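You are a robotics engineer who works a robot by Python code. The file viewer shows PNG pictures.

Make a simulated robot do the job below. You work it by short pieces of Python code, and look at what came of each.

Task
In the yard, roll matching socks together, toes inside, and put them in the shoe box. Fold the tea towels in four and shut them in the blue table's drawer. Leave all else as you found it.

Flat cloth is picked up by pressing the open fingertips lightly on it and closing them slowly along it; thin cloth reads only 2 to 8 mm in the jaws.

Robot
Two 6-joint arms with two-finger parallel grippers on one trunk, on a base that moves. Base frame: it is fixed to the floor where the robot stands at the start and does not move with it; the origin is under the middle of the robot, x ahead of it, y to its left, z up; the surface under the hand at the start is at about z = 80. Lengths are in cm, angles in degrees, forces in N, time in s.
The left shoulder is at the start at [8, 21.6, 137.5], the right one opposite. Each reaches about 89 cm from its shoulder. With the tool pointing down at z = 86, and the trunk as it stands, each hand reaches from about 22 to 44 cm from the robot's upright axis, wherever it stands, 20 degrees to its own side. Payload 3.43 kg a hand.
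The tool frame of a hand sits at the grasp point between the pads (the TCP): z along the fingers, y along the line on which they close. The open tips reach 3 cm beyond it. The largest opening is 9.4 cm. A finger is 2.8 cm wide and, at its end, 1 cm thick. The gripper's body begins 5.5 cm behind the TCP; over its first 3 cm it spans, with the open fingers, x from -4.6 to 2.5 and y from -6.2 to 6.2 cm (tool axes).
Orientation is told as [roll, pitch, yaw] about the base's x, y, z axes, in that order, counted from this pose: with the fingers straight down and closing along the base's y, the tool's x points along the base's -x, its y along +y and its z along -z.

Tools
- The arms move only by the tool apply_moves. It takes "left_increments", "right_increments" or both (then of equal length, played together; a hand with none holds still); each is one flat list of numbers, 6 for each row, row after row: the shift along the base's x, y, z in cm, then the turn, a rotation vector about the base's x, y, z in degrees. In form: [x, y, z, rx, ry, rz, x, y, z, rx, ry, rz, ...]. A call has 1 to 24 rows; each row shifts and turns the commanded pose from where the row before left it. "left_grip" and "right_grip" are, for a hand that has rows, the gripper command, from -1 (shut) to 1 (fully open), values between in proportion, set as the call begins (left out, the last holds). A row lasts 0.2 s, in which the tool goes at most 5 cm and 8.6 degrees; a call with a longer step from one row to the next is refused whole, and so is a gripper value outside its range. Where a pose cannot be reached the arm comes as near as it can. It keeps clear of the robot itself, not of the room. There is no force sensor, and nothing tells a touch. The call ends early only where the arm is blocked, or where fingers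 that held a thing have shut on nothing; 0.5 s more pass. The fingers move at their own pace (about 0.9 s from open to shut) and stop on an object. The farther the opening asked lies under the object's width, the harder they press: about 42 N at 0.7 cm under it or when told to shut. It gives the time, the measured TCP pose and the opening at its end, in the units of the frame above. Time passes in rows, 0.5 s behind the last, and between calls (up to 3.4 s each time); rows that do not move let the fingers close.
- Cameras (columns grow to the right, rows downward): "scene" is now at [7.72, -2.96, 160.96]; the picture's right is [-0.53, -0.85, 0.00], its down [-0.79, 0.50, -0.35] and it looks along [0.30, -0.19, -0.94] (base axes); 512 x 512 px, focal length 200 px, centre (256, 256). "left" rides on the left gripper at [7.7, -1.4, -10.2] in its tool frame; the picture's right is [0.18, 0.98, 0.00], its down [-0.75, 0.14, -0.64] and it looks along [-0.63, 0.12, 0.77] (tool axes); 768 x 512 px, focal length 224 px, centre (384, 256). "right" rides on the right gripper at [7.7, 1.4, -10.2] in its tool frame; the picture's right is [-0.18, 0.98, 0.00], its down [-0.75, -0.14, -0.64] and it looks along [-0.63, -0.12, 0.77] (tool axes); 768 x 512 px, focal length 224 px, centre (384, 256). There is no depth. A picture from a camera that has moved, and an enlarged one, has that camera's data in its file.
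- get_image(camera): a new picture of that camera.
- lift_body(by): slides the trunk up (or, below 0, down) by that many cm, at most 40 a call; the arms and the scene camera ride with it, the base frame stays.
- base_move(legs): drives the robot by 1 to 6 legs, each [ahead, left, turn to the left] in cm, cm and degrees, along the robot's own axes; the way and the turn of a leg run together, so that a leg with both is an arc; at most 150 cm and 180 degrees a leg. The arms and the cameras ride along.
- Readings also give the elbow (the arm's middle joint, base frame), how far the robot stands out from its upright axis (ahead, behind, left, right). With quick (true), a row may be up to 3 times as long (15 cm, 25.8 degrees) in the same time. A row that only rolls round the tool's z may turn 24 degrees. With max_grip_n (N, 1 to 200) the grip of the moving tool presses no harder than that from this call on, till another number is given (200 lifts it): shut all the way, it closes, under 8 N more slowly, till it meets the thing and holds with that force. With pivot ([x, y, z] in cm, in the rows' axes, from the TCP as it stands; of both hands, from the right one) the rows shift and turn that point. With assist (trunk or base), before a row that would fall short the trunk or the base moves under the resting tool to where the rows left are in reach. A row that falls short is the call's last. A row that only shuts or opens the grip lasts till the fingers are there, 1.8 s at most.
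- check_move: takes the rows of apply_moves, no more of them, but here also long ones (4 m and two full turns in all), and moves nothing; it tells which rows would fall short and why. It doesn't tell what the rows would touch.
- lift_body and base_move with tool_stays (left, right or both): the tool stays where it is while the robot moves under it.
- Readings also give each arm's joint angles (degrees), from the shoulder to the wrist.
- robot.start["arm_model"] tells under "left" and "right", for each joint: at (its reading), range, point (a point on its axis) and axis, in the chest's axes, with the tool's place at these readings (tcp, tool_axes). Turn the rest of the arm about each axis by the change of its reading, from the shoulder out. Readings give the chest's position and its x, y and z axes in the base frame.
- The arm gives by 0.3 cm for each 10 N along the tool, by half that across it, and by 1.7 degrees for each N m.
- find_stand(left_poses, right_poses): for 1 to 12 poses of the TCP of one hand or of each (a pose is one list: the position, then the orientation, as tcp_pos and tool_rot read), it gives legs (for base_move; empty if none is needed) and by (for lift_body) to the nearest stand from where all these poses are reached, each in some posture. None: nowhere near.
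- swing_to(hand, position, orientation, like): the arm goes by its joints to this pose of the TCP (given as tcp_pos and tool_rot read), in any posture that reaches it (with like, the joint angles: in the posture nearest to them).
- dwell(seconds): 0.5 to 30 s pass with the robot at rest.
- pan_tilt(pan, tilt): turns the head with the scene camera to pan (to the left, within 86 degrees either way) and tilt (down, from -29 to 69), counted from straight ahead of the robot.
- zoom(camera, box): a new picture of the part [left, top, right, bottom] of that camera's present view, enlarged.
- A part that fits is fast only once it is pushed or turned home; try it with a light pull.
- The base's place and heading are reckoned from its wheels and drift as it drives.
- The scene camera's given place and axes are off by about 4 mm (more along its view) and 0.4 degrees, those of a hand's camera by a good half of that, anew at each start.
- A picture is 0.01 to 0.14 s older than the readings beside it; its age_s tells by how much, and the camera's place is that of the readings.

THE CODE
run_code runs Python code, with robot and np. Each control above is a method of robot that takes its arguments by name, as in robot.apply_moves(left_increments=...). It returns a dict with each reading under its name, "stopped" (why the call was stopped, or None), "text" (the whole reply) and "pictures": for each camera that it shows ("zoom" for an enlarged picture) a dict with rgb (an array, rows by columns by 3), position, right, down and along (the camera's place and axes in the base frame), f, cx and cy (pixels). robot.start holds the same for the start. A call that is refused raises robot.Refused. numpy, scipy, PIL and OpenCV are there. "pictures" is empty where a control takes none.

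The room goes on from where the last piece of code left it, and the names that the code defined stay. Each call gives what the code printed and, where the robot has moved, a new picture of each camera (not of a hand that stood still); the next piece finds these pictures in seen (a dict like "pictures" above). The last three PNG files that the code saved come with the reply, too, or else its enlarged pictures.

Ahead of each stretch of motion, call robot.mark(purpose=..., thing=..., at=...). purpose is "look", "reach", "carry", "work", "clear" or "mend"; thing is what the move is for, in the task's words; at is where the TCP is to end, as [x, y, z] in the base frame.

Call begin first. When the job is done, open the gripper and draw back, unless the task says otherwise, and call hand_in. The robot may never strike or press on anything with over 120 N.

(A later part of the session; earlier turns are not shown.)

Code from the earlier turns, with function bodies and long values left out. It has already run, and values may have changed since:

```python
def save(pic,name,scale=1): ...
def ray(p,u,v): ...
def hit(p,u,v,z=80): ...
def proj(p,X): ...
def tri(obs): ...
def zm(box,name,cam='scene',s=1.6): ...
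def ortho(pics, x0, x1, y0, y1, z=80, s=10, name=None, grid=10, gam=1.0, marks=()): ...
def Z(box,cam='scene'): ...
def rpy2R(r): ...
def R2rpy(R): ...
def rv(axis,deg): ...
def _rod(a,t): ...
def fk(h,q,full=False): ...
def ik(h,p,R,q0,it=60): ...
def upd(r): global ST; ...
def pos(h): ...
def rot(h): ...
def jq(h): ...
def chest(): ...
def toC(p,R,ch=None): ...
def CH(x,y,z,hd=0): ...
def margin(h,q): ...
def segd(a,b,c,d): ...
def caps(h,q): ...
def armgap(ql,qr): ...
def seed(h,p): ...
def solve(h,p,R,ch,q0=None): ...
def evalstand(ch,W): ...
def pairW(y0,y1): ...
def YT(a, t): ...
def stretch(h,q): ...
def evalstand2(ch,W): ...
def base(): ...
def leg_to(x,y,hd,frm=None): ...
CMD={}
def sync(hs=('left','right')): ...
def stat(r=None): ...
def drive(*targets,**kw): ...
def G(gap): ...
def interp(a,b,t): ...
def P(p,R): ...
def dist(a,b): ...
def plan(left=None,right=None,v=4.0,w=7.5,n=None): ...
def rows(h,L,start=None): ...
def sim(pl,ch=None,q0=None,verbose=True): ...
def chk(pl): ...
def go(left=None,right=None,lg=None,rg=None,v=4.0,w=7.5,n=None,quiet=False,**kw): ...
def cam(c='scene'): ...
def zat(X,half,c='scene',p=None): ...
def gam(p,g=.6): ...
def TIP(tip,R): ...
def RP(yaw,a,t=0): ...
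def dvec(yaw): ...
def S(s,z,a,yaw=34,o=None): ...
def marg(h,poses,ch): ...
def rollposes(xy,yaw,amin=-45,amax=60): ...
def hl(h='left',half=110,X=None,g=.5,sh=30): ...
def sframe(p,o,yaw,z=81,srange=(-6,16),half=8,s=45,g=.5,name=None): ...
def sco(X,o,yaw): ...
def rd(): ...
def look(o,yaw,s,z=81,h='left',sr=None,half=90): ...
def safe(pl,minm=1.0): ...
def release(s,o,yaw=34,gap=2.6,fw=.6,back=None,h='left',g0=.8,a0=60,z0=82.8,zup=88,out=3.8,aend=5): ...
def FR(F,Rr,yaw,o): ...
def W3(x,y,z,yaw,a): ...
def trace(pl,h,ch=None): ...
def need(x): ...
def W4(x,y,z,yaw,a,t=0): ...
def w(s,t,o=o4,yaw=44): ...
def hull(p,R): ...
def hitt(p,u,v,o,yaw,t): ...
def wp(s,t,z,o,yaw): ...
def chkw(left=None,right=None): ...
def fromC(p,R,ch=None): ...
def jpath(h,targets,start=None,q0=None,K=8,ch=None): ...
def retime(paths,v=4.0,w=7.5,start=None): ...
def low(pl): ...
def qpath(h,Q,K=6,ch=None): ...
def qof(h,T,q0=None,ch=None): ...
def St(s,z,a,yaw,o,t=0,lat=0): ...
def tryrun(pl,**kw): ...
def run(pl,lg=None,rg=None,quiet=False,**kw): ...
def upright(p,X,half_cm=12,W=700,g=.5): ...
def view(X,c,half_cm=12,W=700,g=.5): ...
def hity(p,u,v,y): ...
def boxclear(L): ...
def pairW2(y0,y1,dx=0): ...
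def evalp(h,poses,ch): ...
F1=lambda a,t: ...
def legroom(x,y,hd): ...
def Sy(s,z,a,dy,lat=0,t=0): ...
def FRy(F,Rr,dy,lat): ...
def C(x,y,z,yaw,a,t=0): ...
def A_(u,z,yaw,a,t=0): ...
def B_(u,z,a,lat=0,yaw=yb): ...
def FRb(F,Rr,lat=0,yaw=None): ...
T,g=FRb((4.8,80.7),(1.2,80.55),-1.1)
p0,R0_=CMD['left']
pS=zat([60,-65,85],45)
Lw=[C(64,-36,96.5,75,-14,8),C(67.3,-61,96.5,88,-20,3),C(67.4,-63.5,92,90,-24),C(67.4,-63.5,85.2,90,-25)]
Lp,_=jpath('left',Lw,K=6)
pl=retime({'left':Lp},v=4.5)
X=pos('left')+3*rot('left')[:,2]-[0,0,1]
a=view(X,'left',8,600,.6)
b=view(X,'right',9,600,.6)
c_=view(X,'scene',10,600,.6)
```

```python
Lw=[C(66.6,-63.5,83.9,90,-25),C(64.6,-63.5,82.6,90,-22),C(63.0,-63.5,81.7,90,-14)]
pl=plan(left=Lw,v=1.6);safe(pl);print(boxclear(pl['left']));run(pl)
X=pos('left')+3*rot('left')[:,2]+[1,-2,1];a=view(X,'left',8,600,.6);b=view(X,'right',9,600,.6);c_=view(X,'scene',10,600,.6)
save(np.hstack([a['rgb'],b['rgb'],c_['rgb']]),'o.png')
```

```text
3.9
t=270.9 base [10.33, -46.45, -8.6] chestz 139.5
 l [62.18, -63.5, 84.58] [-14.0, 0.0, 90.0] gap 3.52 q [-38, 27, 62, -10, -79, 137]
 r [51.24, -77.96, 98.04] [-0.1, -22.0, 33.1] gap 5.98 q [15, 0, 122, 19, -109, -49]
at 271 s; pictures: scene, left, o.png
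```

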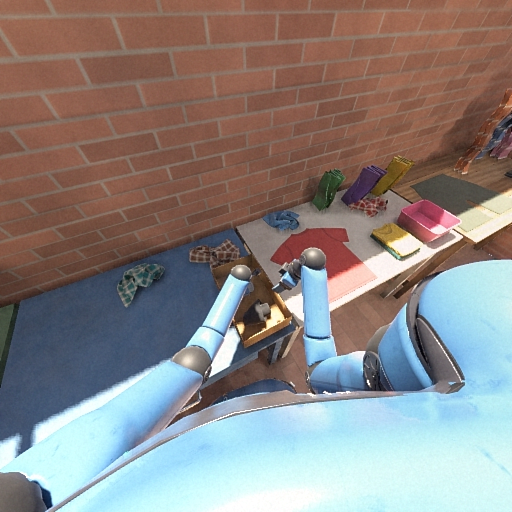

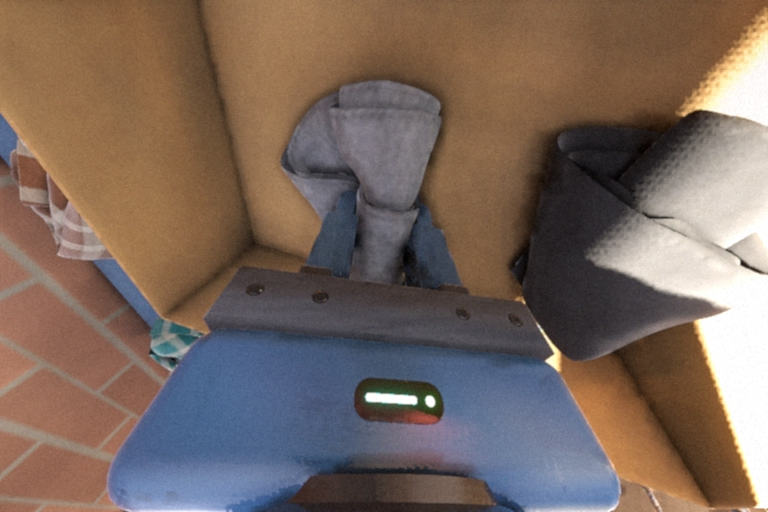

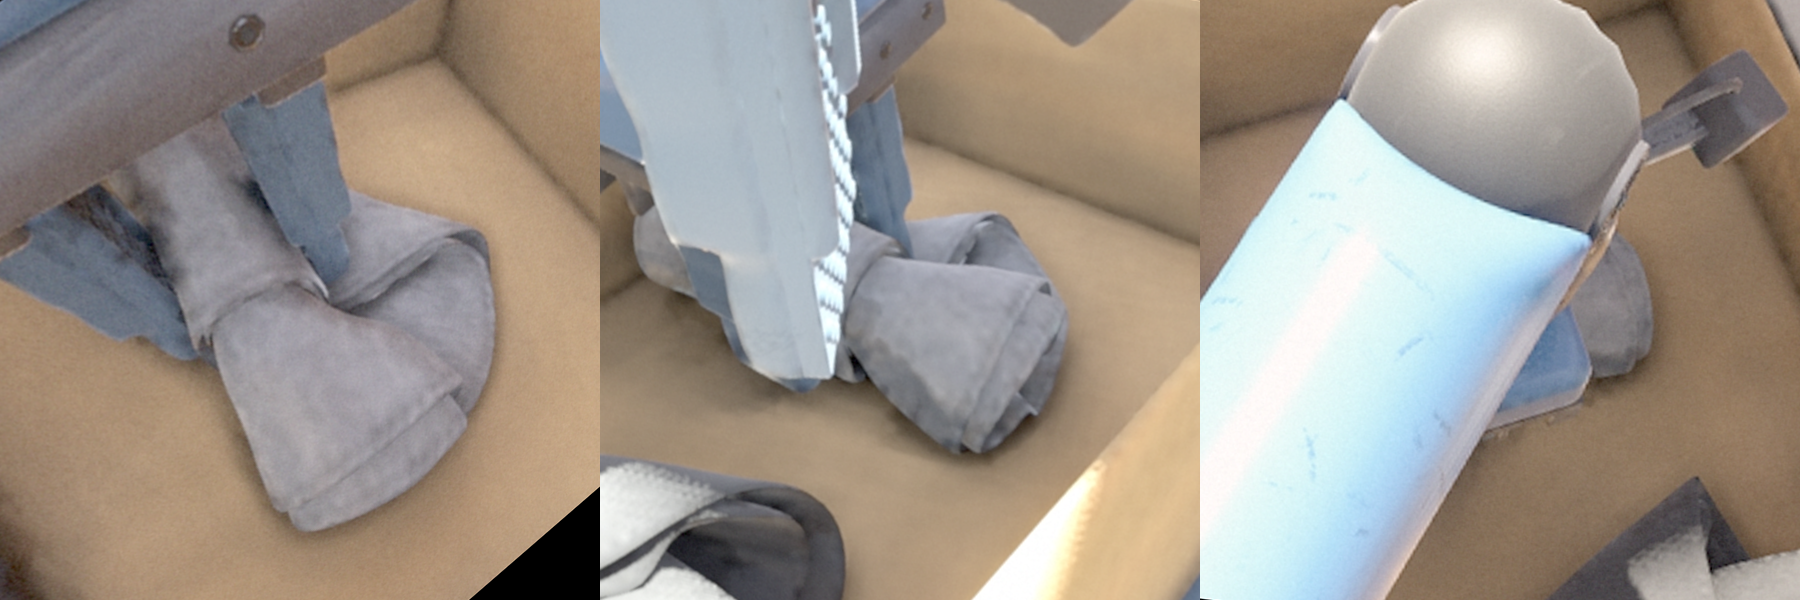

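```python
robot.mark(purpose='clear',thing='grey socks',at=[61,-58,98])
go(left=[C(63.0,-63.5,81.85,90,-15)],lg=5.4,n=[2],quiet=True,max_grip_n=200)
Lw=[C(63.0,-63.5,83.2,90,-14),C(62.6,-63.3,88,90,-12),C(62,-61,94,88,-14,3)]
pl=plan(left=Lw,v=3,n=[2,None,None]);safe(pl);run(pl,lg=7.6)
X=np.array([65,-65,82.5]);a=view(X,'left',9,600,.6);b=view(X,'right',9,600,.6);c_=view(X,'scene',10,600,.6)
save(np.hstack([a['rgb'],b['rgb'],c_['rgb']]),'o.png')
```

```text
t=273.8 base [10.32, -46.44, -8.7] chestz 139.5
 l [61.18, -61.11, 96.87] [-14.2, -2.9, 88.9] gap 7.63 q [-37, 25, 87, -12, -104, 131]
 r [51.24, -77.96, 98.04] [-0.1, -22.0, 33.1] gap 5.98 q [15, 0, 122, 19, -109, -49]
at 274 s; pictures: scene, left, o.png
```

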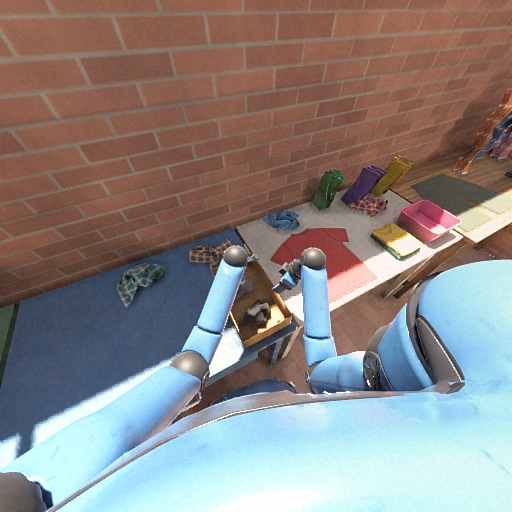

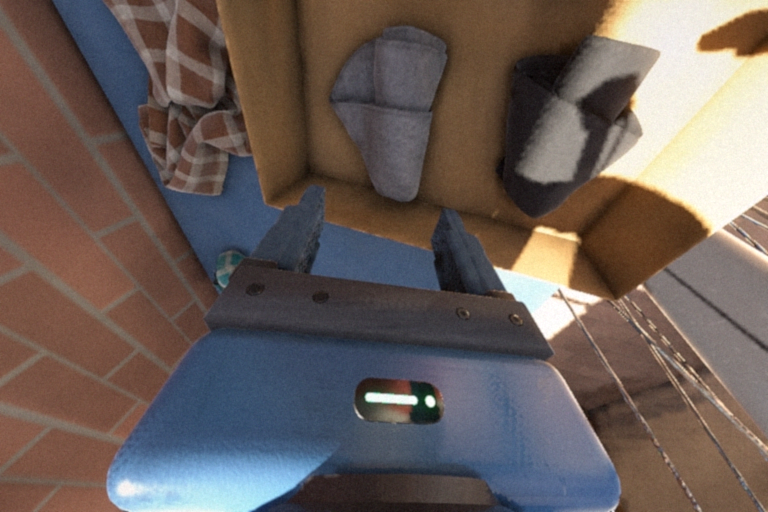

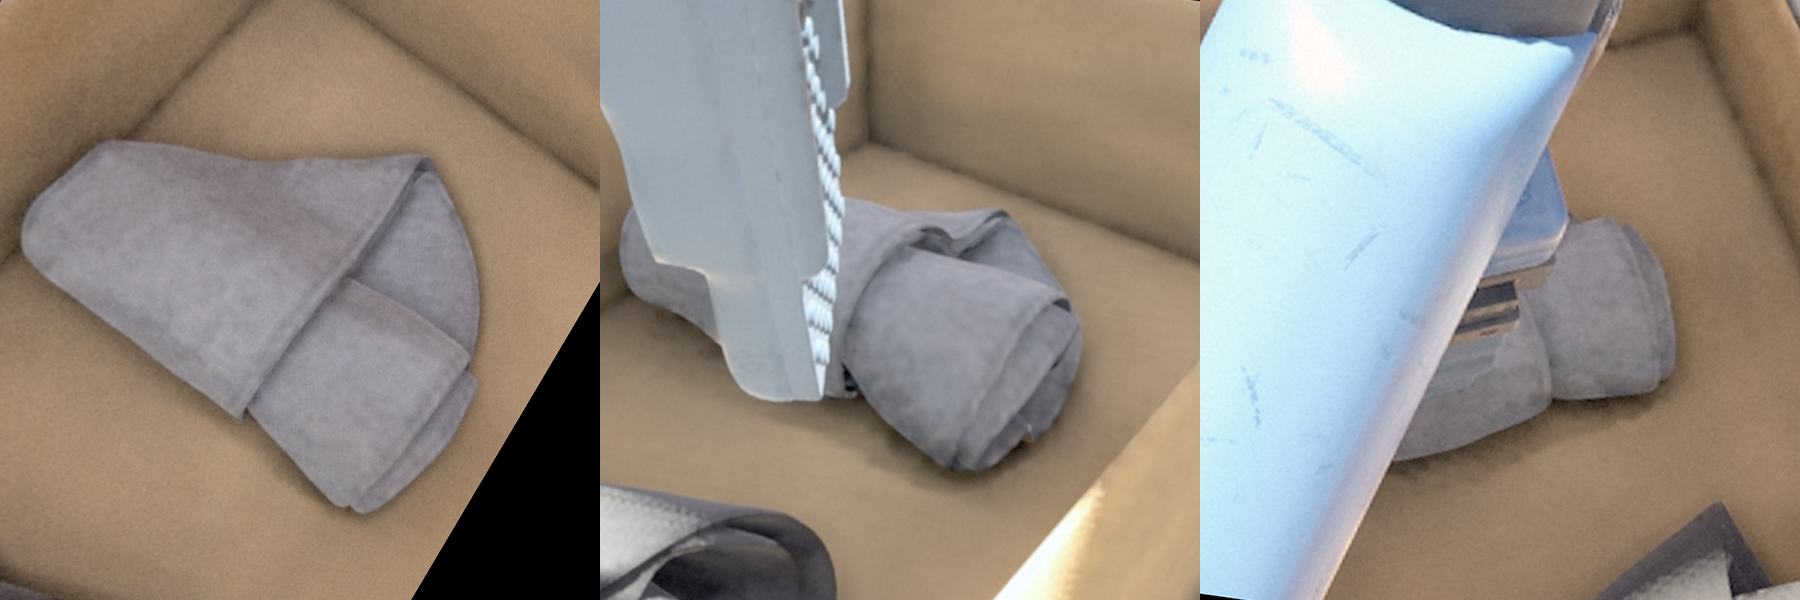

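```python
z1=Z([335,170,415,250]);z2=Z([255,180,335,260]);z3=Z([400,130,512,242]);z4=Z([330,175,400,245])
save(np.vstack([np.hstack([gam(z1,.9),gam(z2,.9)]),np.hstack([gam(z3,.9),gam(Z([350,188,392,230]),.9)])]),'o.png')
ortho([cam('scene')],20,120,-220,-60,z=82,s=6,name='o2.png')
```

```text
at 274 s; pictures: o.png, o2.png
```

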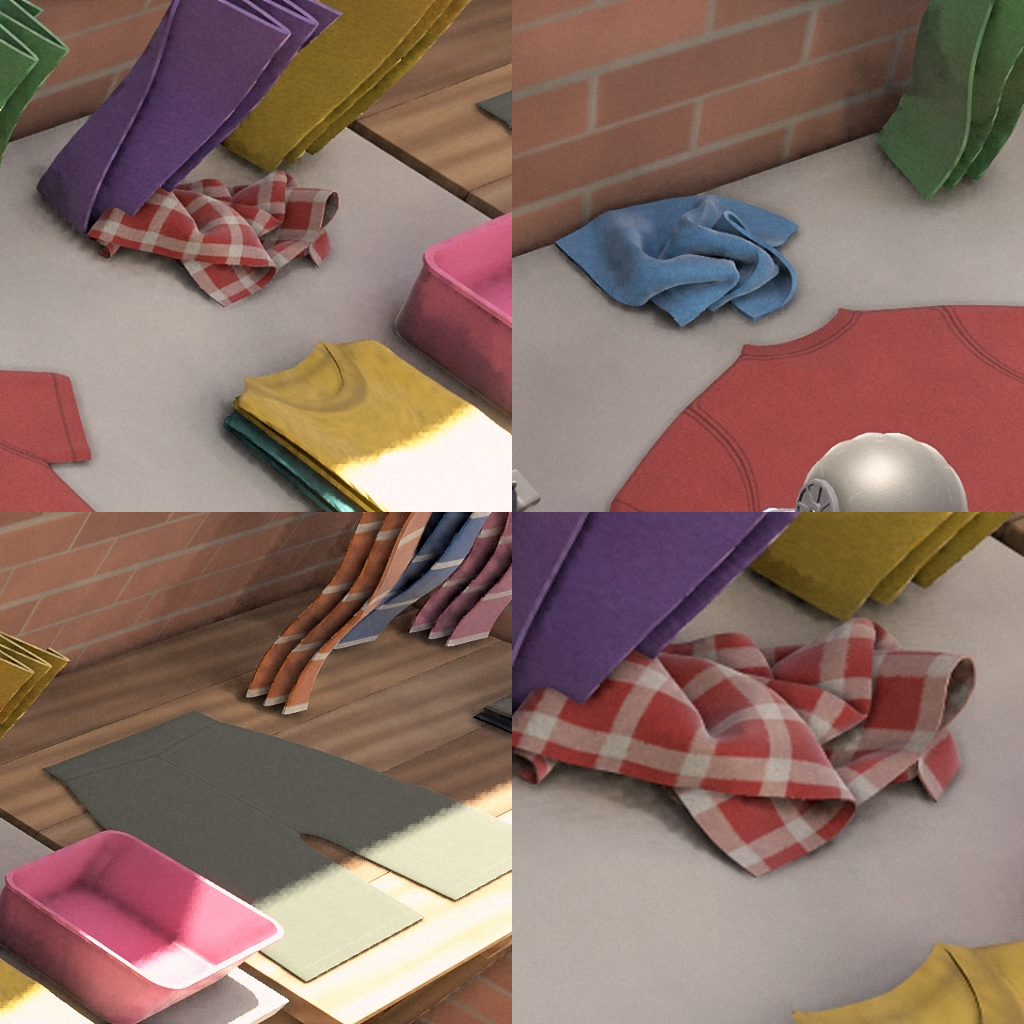

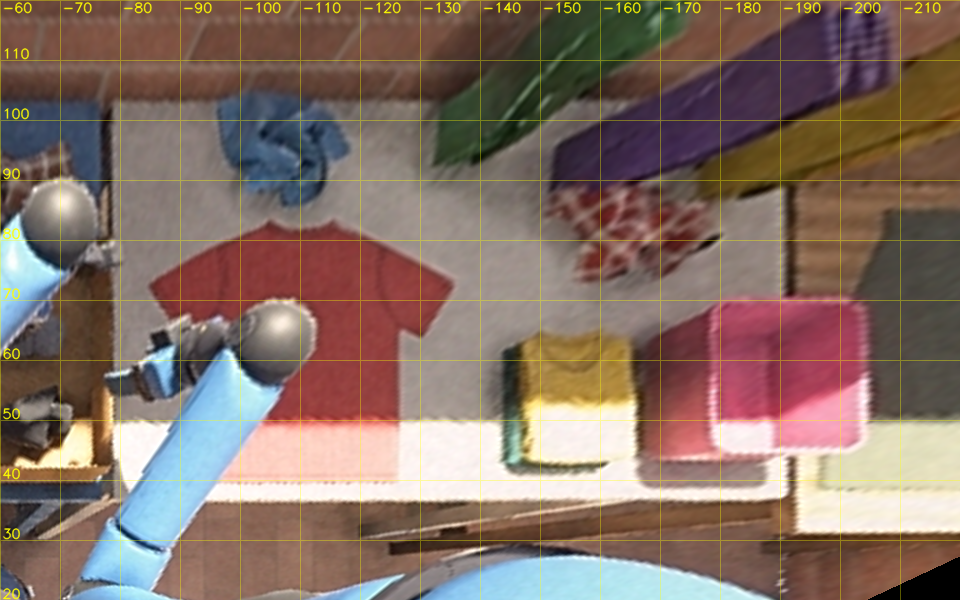

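```python
a=view([90,-23,82],'scene',15,800,.7);b=view([89,-60,82],'scene',16,800,.7);c_=view([87,-60,82],'left',14,800,.7);d_=view([90,-23,82],'left',15,800,.7)
save(np.vstack([np.hstack([a['rgb'],b['rgb']]),np.hstack([d_['rgb'],c_['rgb']])]),'o.png')
```

```text
at 274 s; pictures: o.png
```

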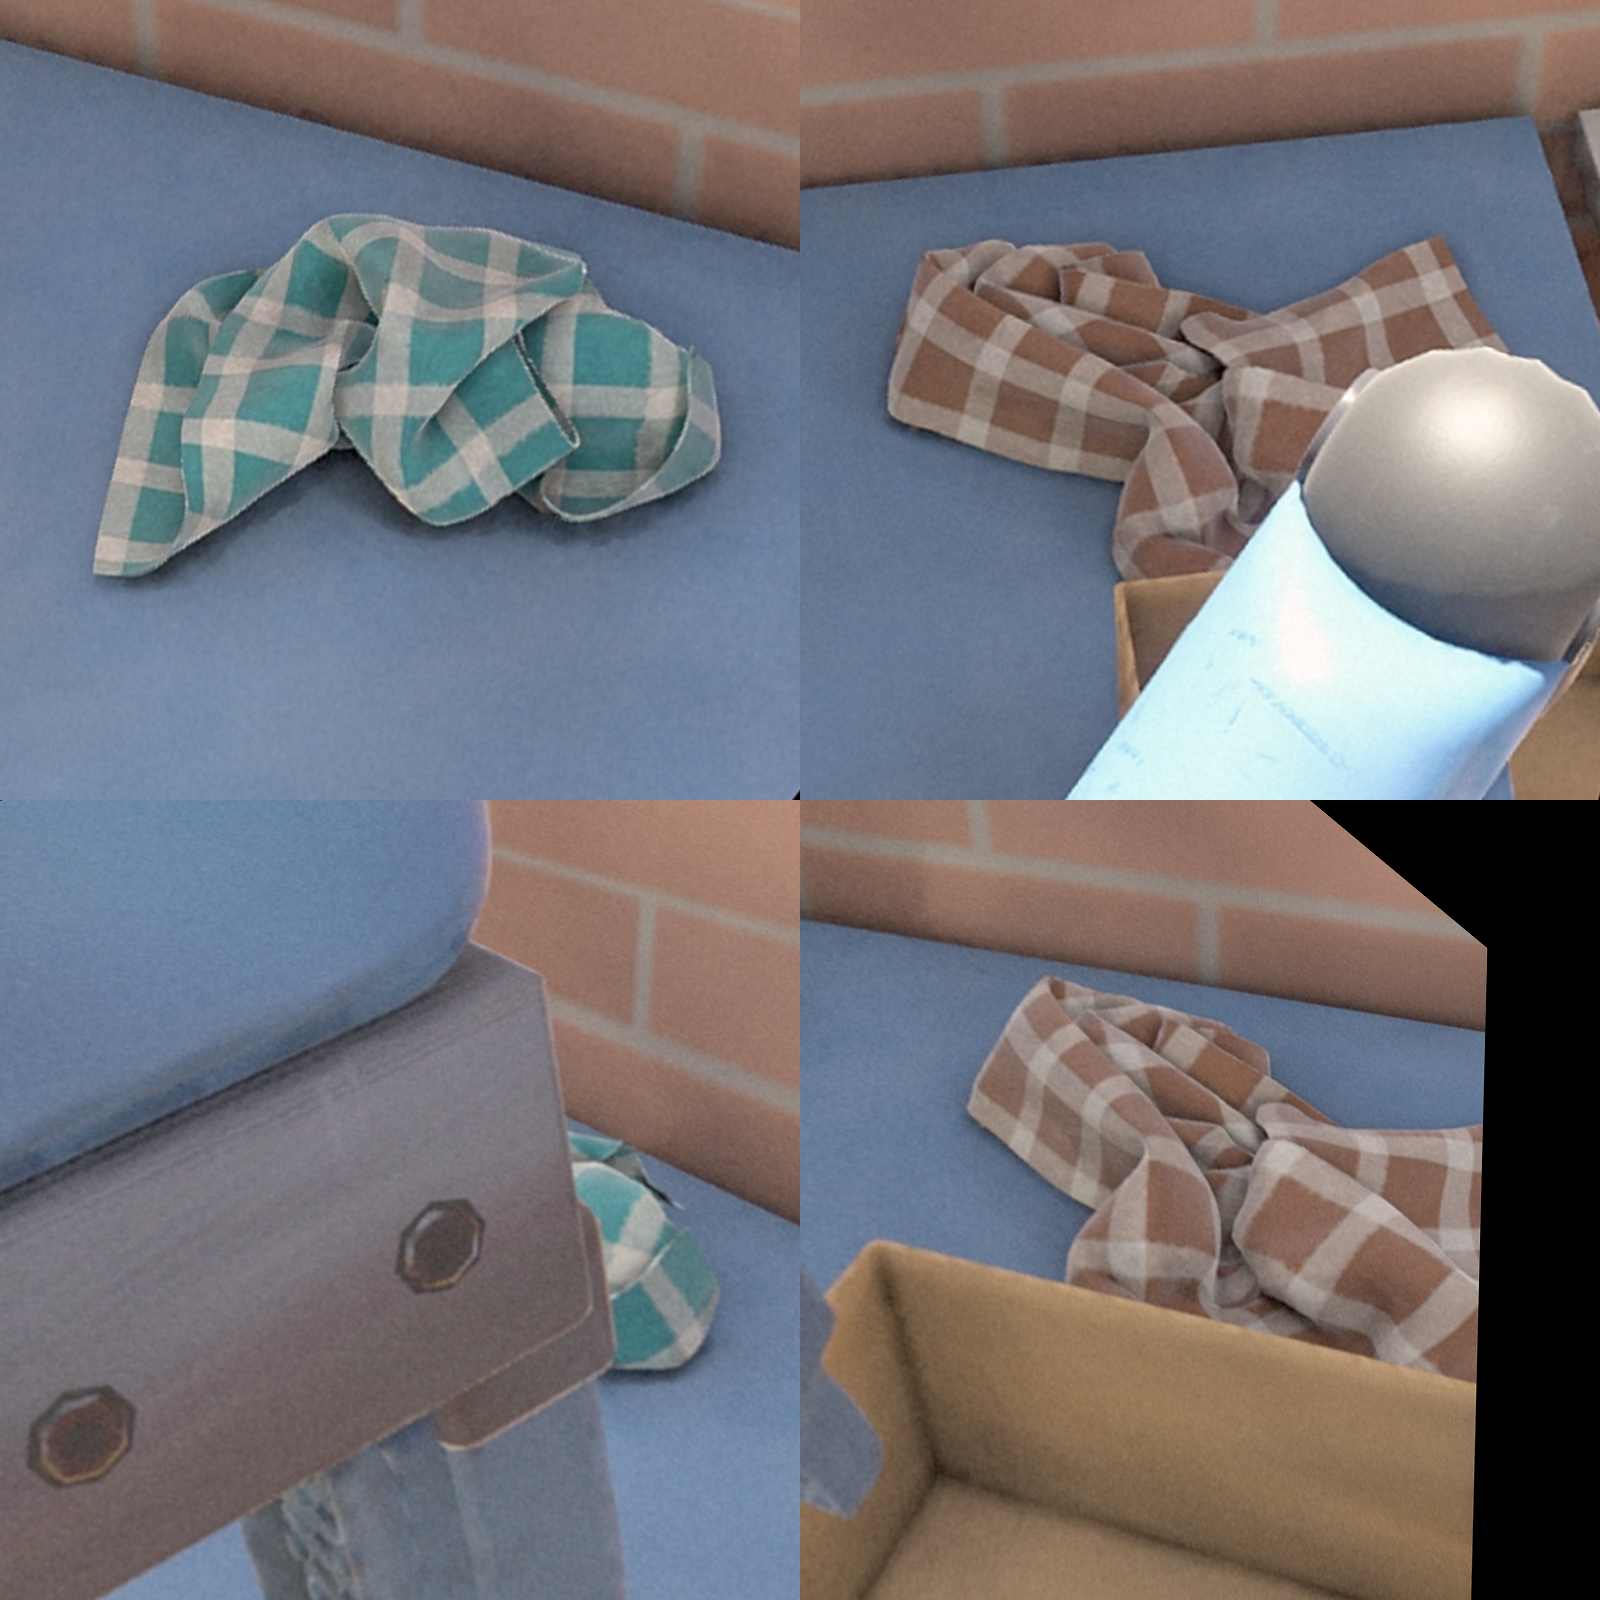

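```python
pS=zat([88,-22,81],30);ortho([pS],74,104,-38,-8,z=80.3,s=28,grid=2,name='o.png',gam=.8)
for st in[(13,-30,139.5,0),(14,-30,139.5,0),(14,-30,139.5,-8),(14,-28,135,0)]:
    print(st,legroom(st[0],st[1],st[3]),[evalp('left',[TIP([81,-16,80.2],YT(yw,t))],CH(*st)) for yw,t in((0,15),(0,25),(-30,20))],evalp('left',[TIP([81,-16,80.2],RP(60,-20))],CH(*st)))
```

```text
(13, -30, 139.5, 0) 14.5 [[(0.0, -7, 45, -2, -65)], [(0.0, -8, 56, -4, -58)], [(0.0, -3, 49, 9, -63)]] [(0.0, -3, 49, 9, -63)]
(14, -30, 139.5, 0) 14.1 [[(0.0, -8, 49, -2, -67)], [(0.0, -8, 60, -4, -60)], [(0.0, -3, 53, 9, -65)]] [(0.0, -3, 53, 9, -65)]
(14, -30, 139.5, -8) 14.2 [[(0.0, 0, 61, -1, -71)], [(0.0, 0, 69, -3, -63)], [(0.0, 5, 63, 9, -69)]] [(0.0, 5, 63, 9, -69)]
(14, -28, 135, 0) 16.0 [[(0.0, -10, 59, -2, -76)], [(0.0, -11, 69, -4, -68)], [(0.0, -6, 63, 8, -73)]] [(0.0, -6, 63, 8, -73)]
at 274 s; pictures: o.png
```

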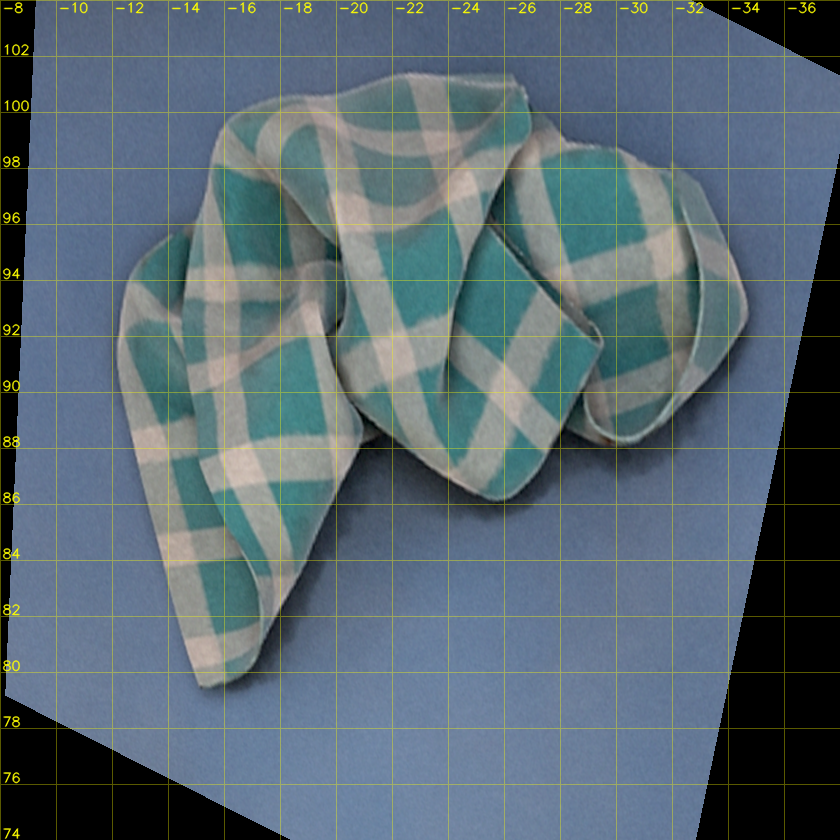

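```python
robot.mark(purpose='reach',thing='green tea towel',at=[80.7,-16.2,83.3])
drive((14,-30,0))
upd(robot.pan_tilt(pan=0,tilt=48))
pS=zat([88,-22,81],30);o_=ortho([pS],74,104,-38,-8,z=80.3,s=24,grid=2,gam=.8)
Rg=YT(-8,12)
Lp,_=jpath('left',[TIP([79.3,-16.3,86.5],Rg)],K=12)
pl=retime({'left':Lp},v=4.5,w=8);sim(pl);chk(pl);save(o_,'o.png')
```

```text
t=275.8 base [14.33, -30.04, -0.2] chestz 139.5
 l [66.57, -37.03, 96.87] [-14.2, -2.9, 97.5] gap 7.63 q [-37, 25, 87, -12, -104, 131]
 r [59.28, -55.14, 98.06] [-0.2, -22.0, 41.7] gap 5.98 q [15, 0, 122, 19, -109, -49]
sim rows 14 {'left': 'err 0.0 margin 13 step 10 q [ -7  28  68   0 -85   0]'} armgap 7.5
check: every row is in reach
at 277 s; pictures: scene, right, left, o.png
```

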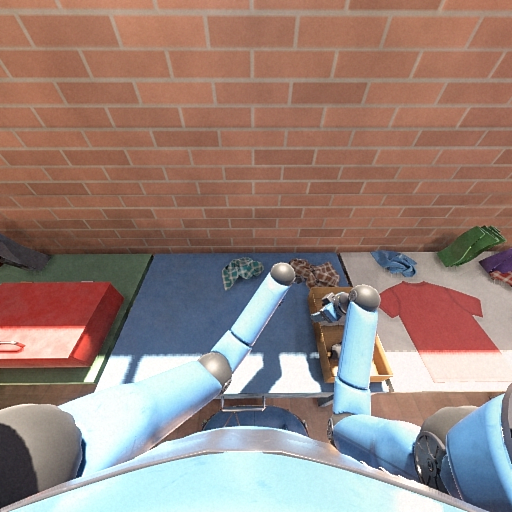

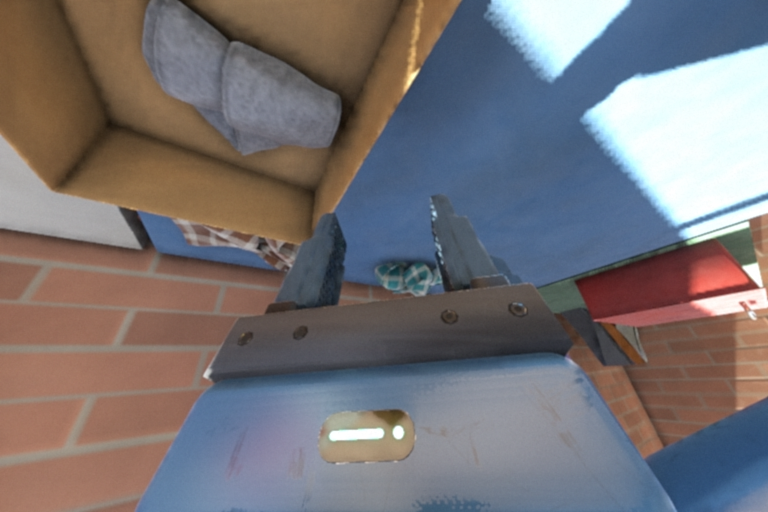

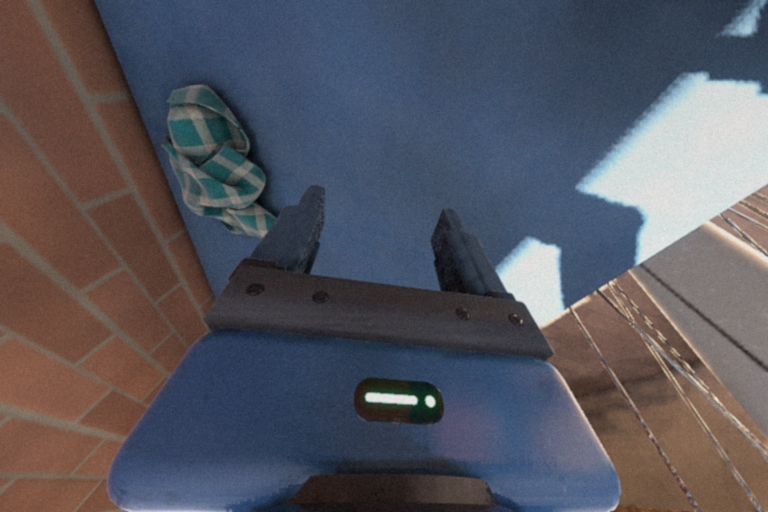

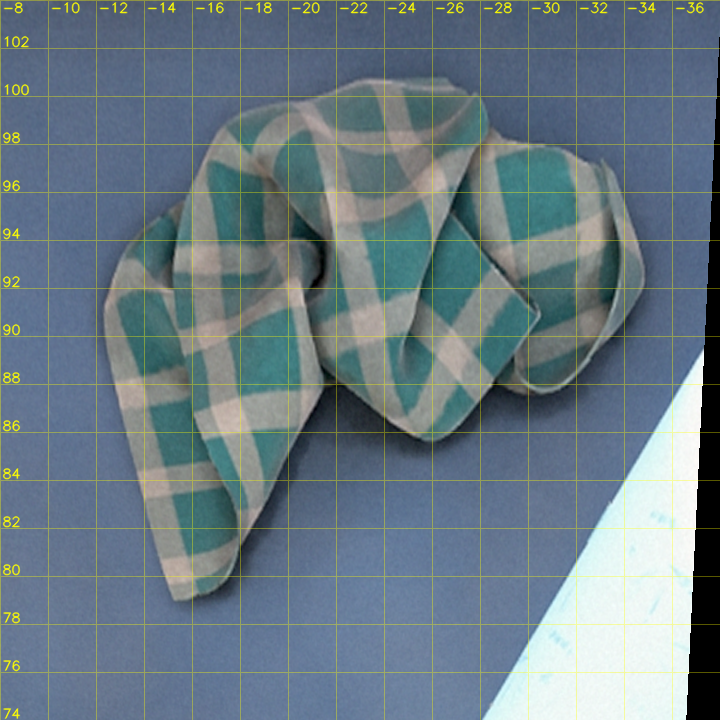

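```python
run(pl,lg=4.6)
X=np.array([81.5,-16.5,81]);a=view(X,'left',6,720,.7)
b=ortho([zat(X,70,'left')],74,92,-25,-7,z=80.2,s=40,grid=2,gam=.7)
save(np.hstack([a['rgb'],b]),'o.png')
```

```text
t=280.2 base [14.32, -30.08, -0.2] chestz 139.5
 l [78.75, -16.33, 89.47] [0.1, -11.9, -8.2] gap 4.62 q [-8, 29, 68, 0, -85, 0]
 r [59.28, -55.24, 98.04] [-0.1, -22.0, 41.7] gap 5.98 q [15, 0, 122, 19, -109, -49]
at 280 s; pictures: scene, left, o.png
```

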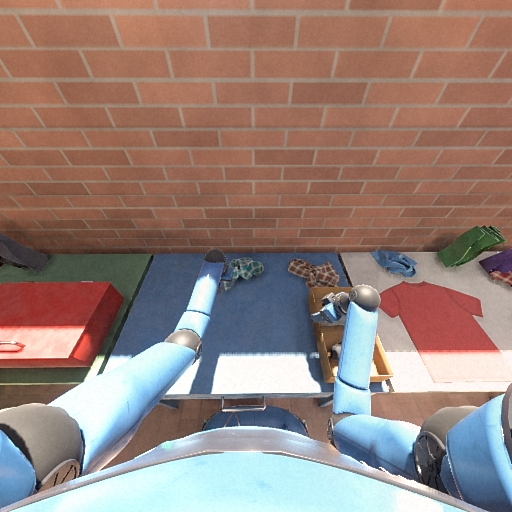

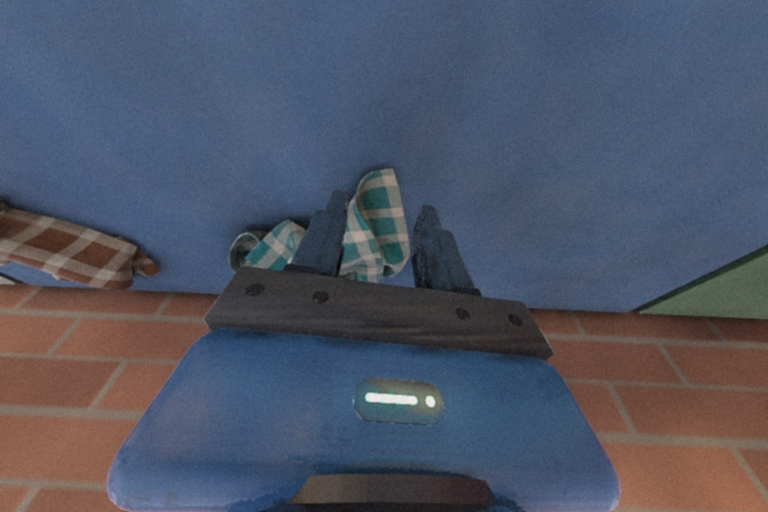

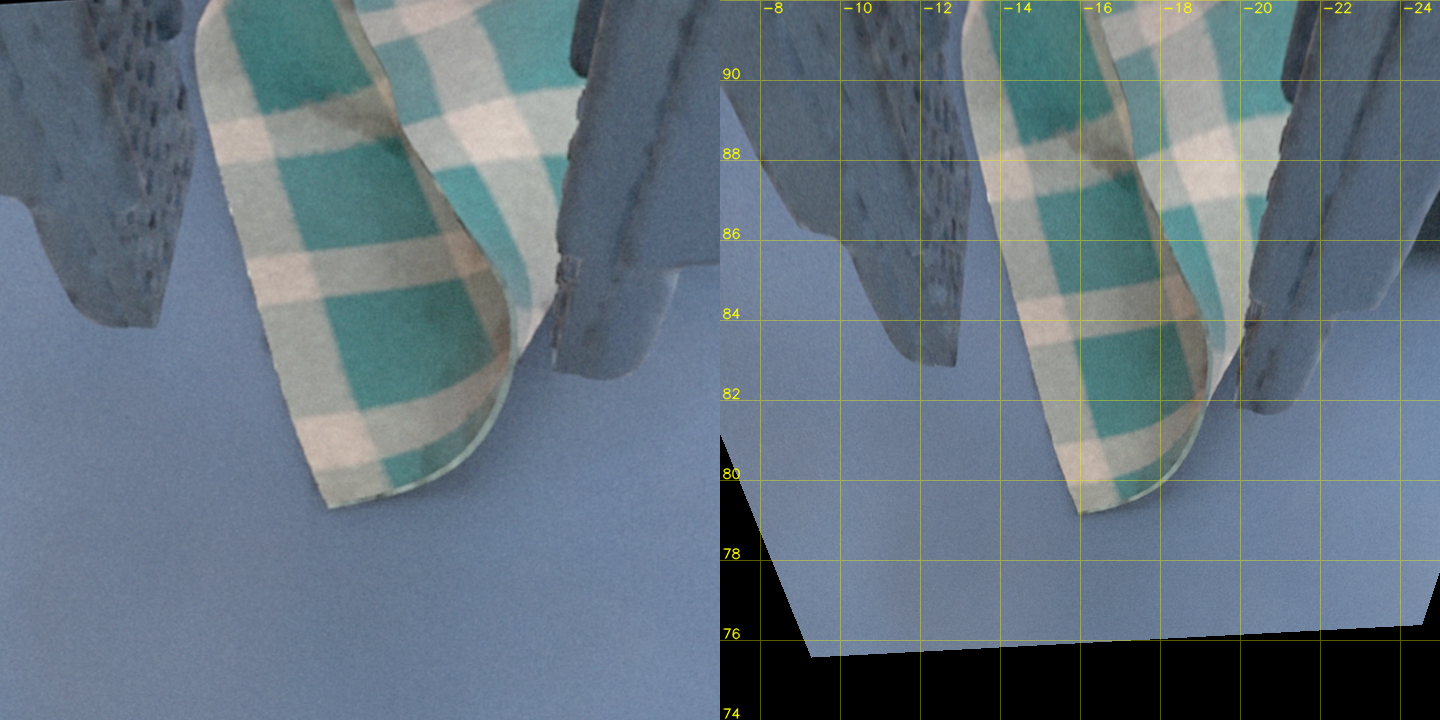

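```python
G0=[80.7,-17.1,80.27]
pl=plan(left=[TIP([80.3,-17.1,82.3],Rg),TIP(G0,Rg)],n=[2,2]);safe(pl);run(pl,lg=5.0,quiet=True)
go(left=[TIP(G0,Rg)],lg=2.4,n=[2],quiet=True)
go(left=[TIP(G0,Rg)],lg=0,n=[3])
a=view(X,'left',5,720,.7);b=view(X,'right',7,720,.7);save(np.hstack([a['rgb'],b['rgb']]),'o.png')
for p,yw,t in(([66,-24,130],-15,70),([70,-24,130],-15,60),([66,-24,130],-25,85),([66,-24,138],-25,90),([72,-24,138],-15,75),([62,-24,125],-25,70)):
    print(p,yw,t,evalp('left',[TIP(p,YT(yw,t))],chest()))
```

```text
t=293.0 base [14.32, -30.08, -0.2] chestz 139.5
 l [80.12, -17.1, 83.29] [0.1, -12.2, -8.1] gap 0.22 q [-8, 33, 49, 0, -70, 0]
 r [59.25, -55.28, 98.05] [-0.1, -22.0, 41.7] gap 5.98 q [15, 0, 122, 19, -109, -49]
[66, -24, 130] -15 70 [(3.3, -23, 147, -8, -102)]
[70, -24, 130] -15 60 [(0.0, -19, 141, -4, -113)]
[66, -24, 130] -25 85 [(4.1, -13, 147, 11, -73)]
[66, -24, 138] -25 90 [(5.8, -13, 147, 11, -83)]
[72, -24, 138] -15 75 [(0.0, -18, 141, -4, -102)]
[62, -24, 125] -25 70 [(8.0, -17, 147, 7, -92)]
at 293 s; pictures: scene, left, o.png
```

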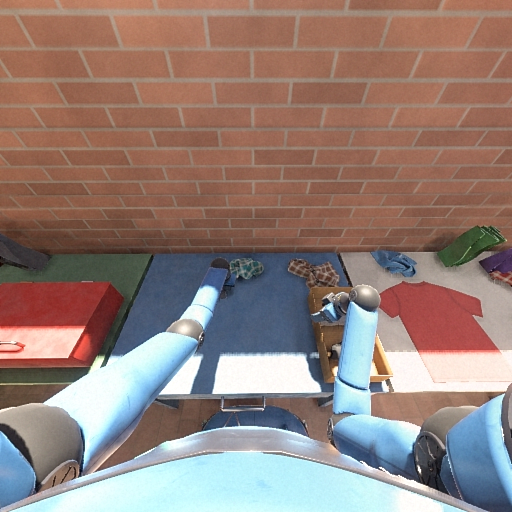

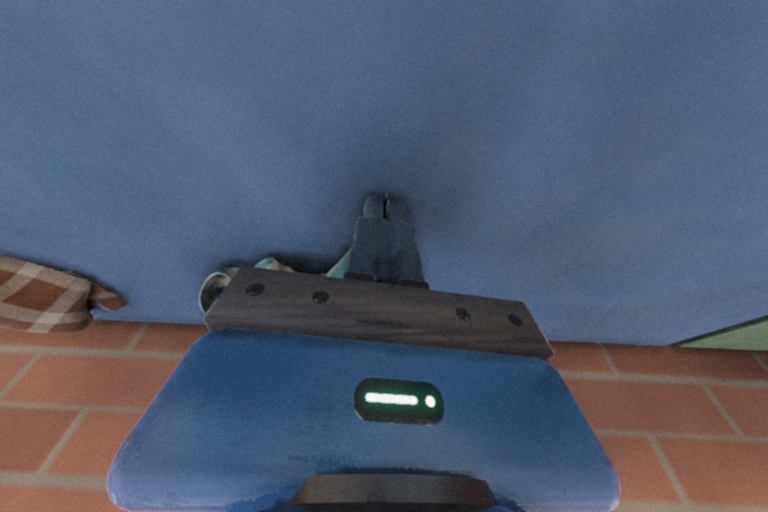

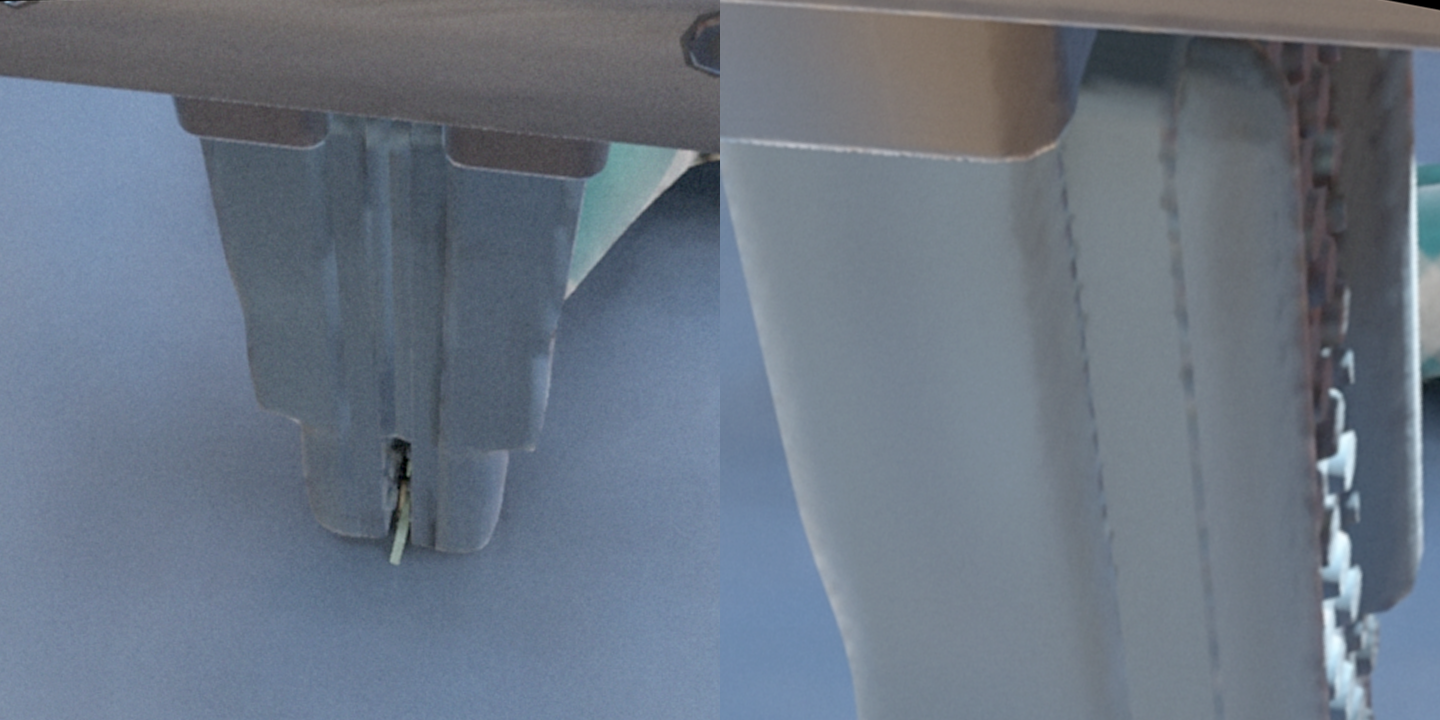

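```python
robot.mark(purpose='work',thing='green tea towel',at=[72,-21,136])
Lw=[TIP([80.7,-17.3,90],YT(-8,20)),TIP([80,-19,112],YT(-11,45)),TIP([75,-22,135],YT(-15,72))]
Lp,_=jpath('left',Lw,K=6);pl=retime({'left':Lp},v=4.5);safe(pl);run(pl)
X=np.array([75,-22,108.]);a=view(X,'scene',32,900,.7);b=view(X,'right',32,900,.7)
save(np.hstack([a['rgb'],b['rgb']]),'o.png')
```

```text
t=296.8 base [14.32, -30.08, -0.2] chestz 139.5
 l [72.23, -21.36, 135.98] [0.3, -72.2, -15.3] gap 0.22 q [-14, 34, 137, 1, -99, 0]
 r [59.27, -55.28, 98.04] [-0.1, -22.0, 41.7] gap 5.98 q [15, 0, 122, 19, -109, -49]
at 299 s; pictures: scene, left, o.png
```

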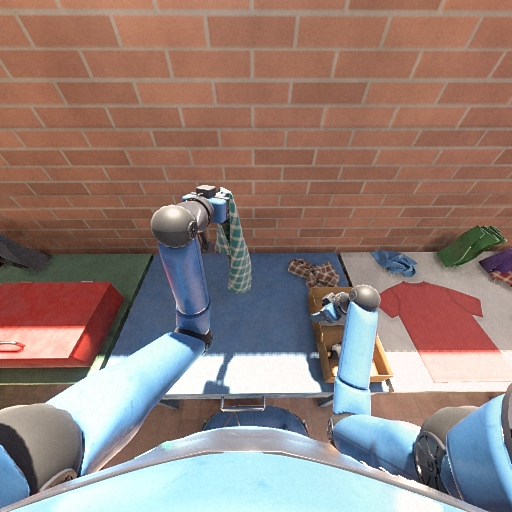

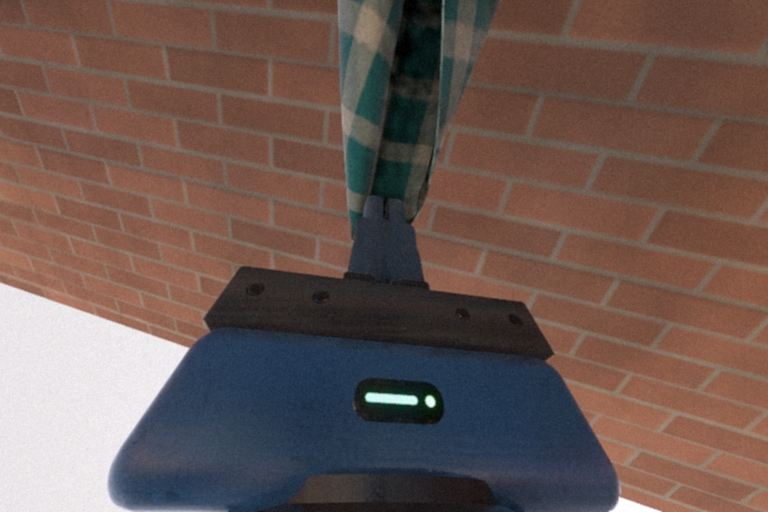

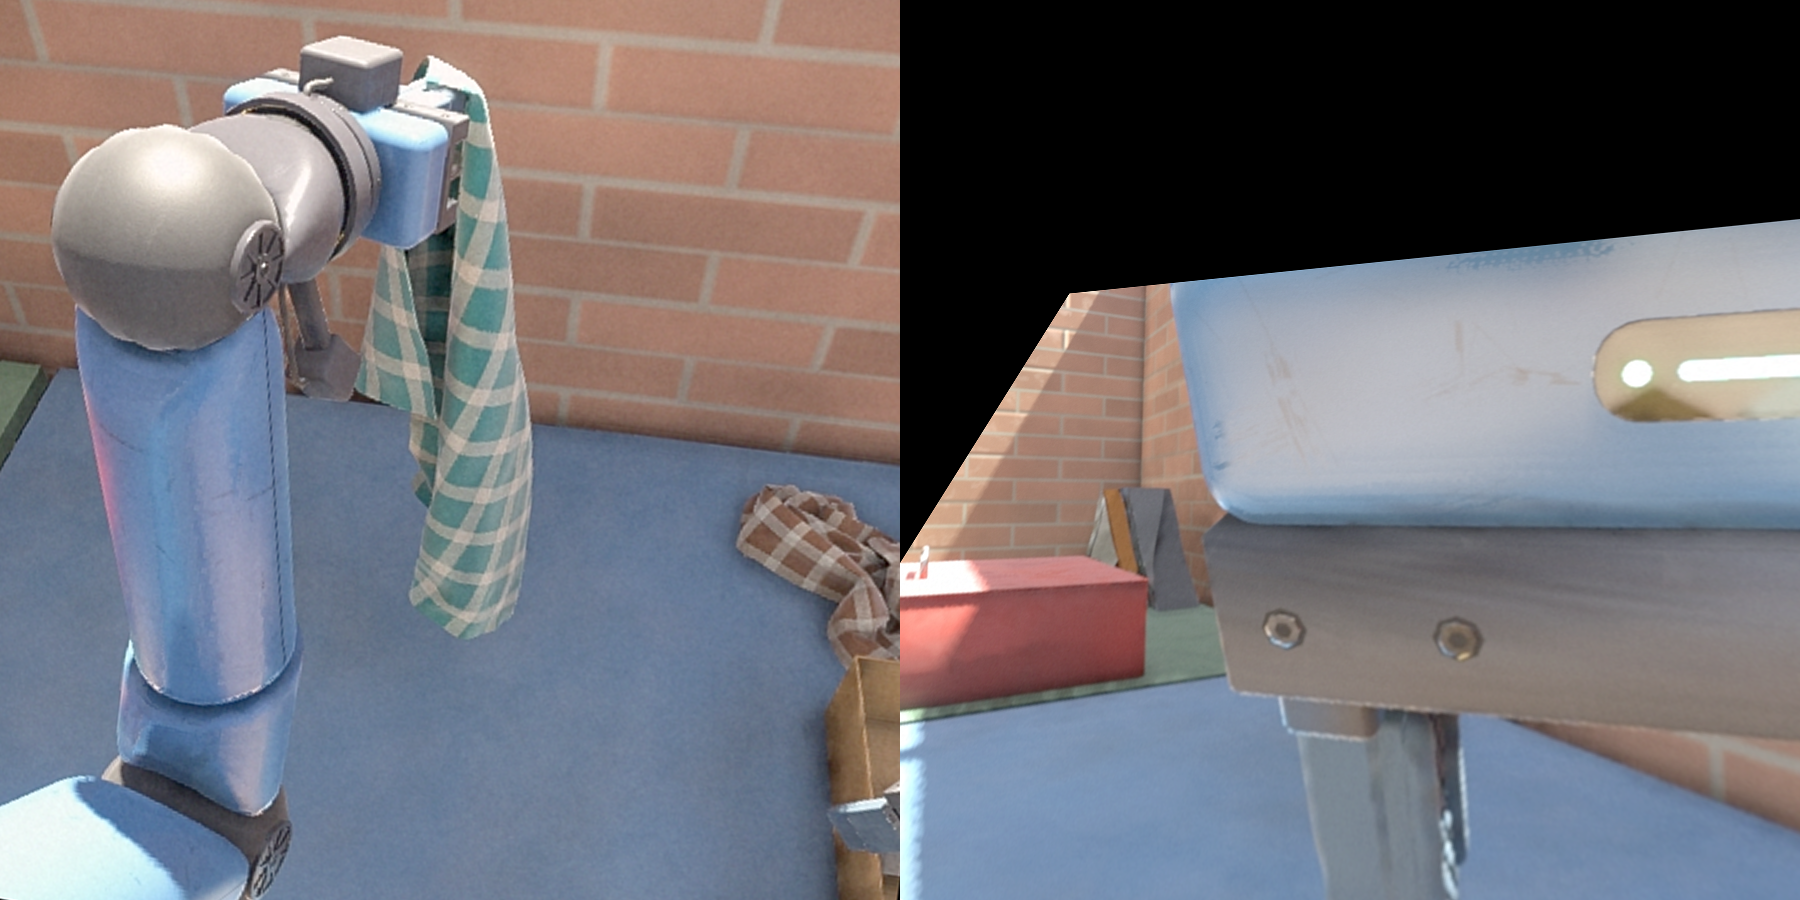

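```python
z1=Z([205,225,265,285]);z2=Z([210,255,260,305]);z3=Z([200,185,260,245])
save(np.hstack([gam(z3,.8),gam(z1,.8),gam(z2,.8)]),'o.png')
for nm,p,u,v in(('short corner',a,360,392),('bottom',a,458,638),('left low',a,412,600)):
    d=ray(p,u,v);d=d[1] if isinstance(d,tuple) else d
    print(nm,[ (np.array(p['position'])+d*(x-p['position'][0])/d[0]).round(1) for x in(72,76,80)])
print(a['position'])
```

```text
short corner [array([ 72. , -16.6, 116. ]), array([ 76. , -15.5, 111.8]), array([ 80. , -14.3, 107.6])]
bottom [array([ 72. , -23.2,  87.8]), array([ 76. , -22.6,  81.2]), array([ 80. , -22. ,  74.5])]
left low [array([ 72. , -19.4,  92.6]), array([ 76. , -18.5,  86.4]), array([ 80. , -17.6,  80.1])]
[ 25.32 -30.16 165.51]
at 304 s; pictures: o.png
```

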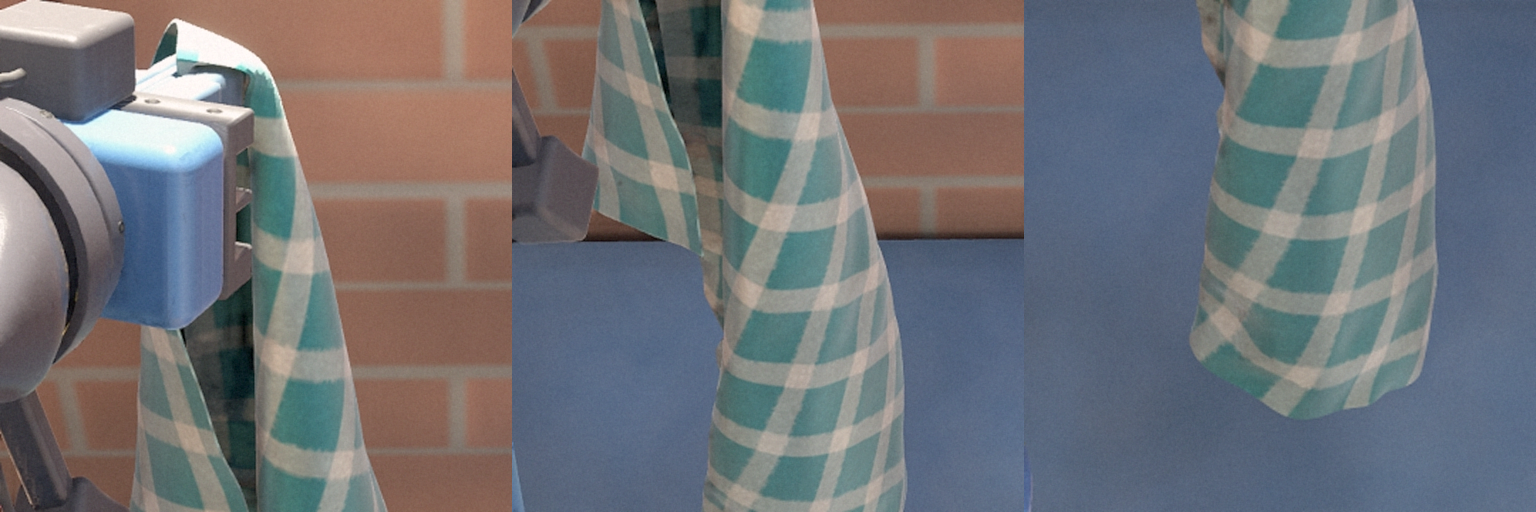

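```python
robot.mark(purpose='reach',thing='green tea towel',at=[70,-22,93])
T=TIP([62,-33,98],YT(35,68))
Rp,_=jpath('right',[T],K=10);pl=retime({'right':Rp},v=4.5,w=8);sim(pl);safe(pl);print(low(pl));run(pl,rg=4.5)
X=np.array([74,-21,96.]);a=view(X,'scene',16,900,.7);b=view(X,'right',16,900,.7);PA,PB=a,b
save(np.hstack([a['rgb'],b['rgb']]),'o.png')
```

```text
sim rows 6 {'right': 'err 0.0 margin 18 step 12 q [-16 -20 121  30 -38 -32]'} armgap 14.6
{'right': (np.float64(93.4), np.float64(94.6))}
t=306.6 base [14.32, -30.08, -0.2] chestz 139.5
 l [72.22, -21.39, 136.0] [0.4, -72.2, -15.4] gap 0.22 q [-14, 34, 137, 1, -99, 0]
 r [59.74, -34.74, 99.14] [0.1, -68.0, 34.8] gap 4.49 q [-16, -20, 122, 30, -38, -32]
at 308 s; pictures: scene, right, o.png
```

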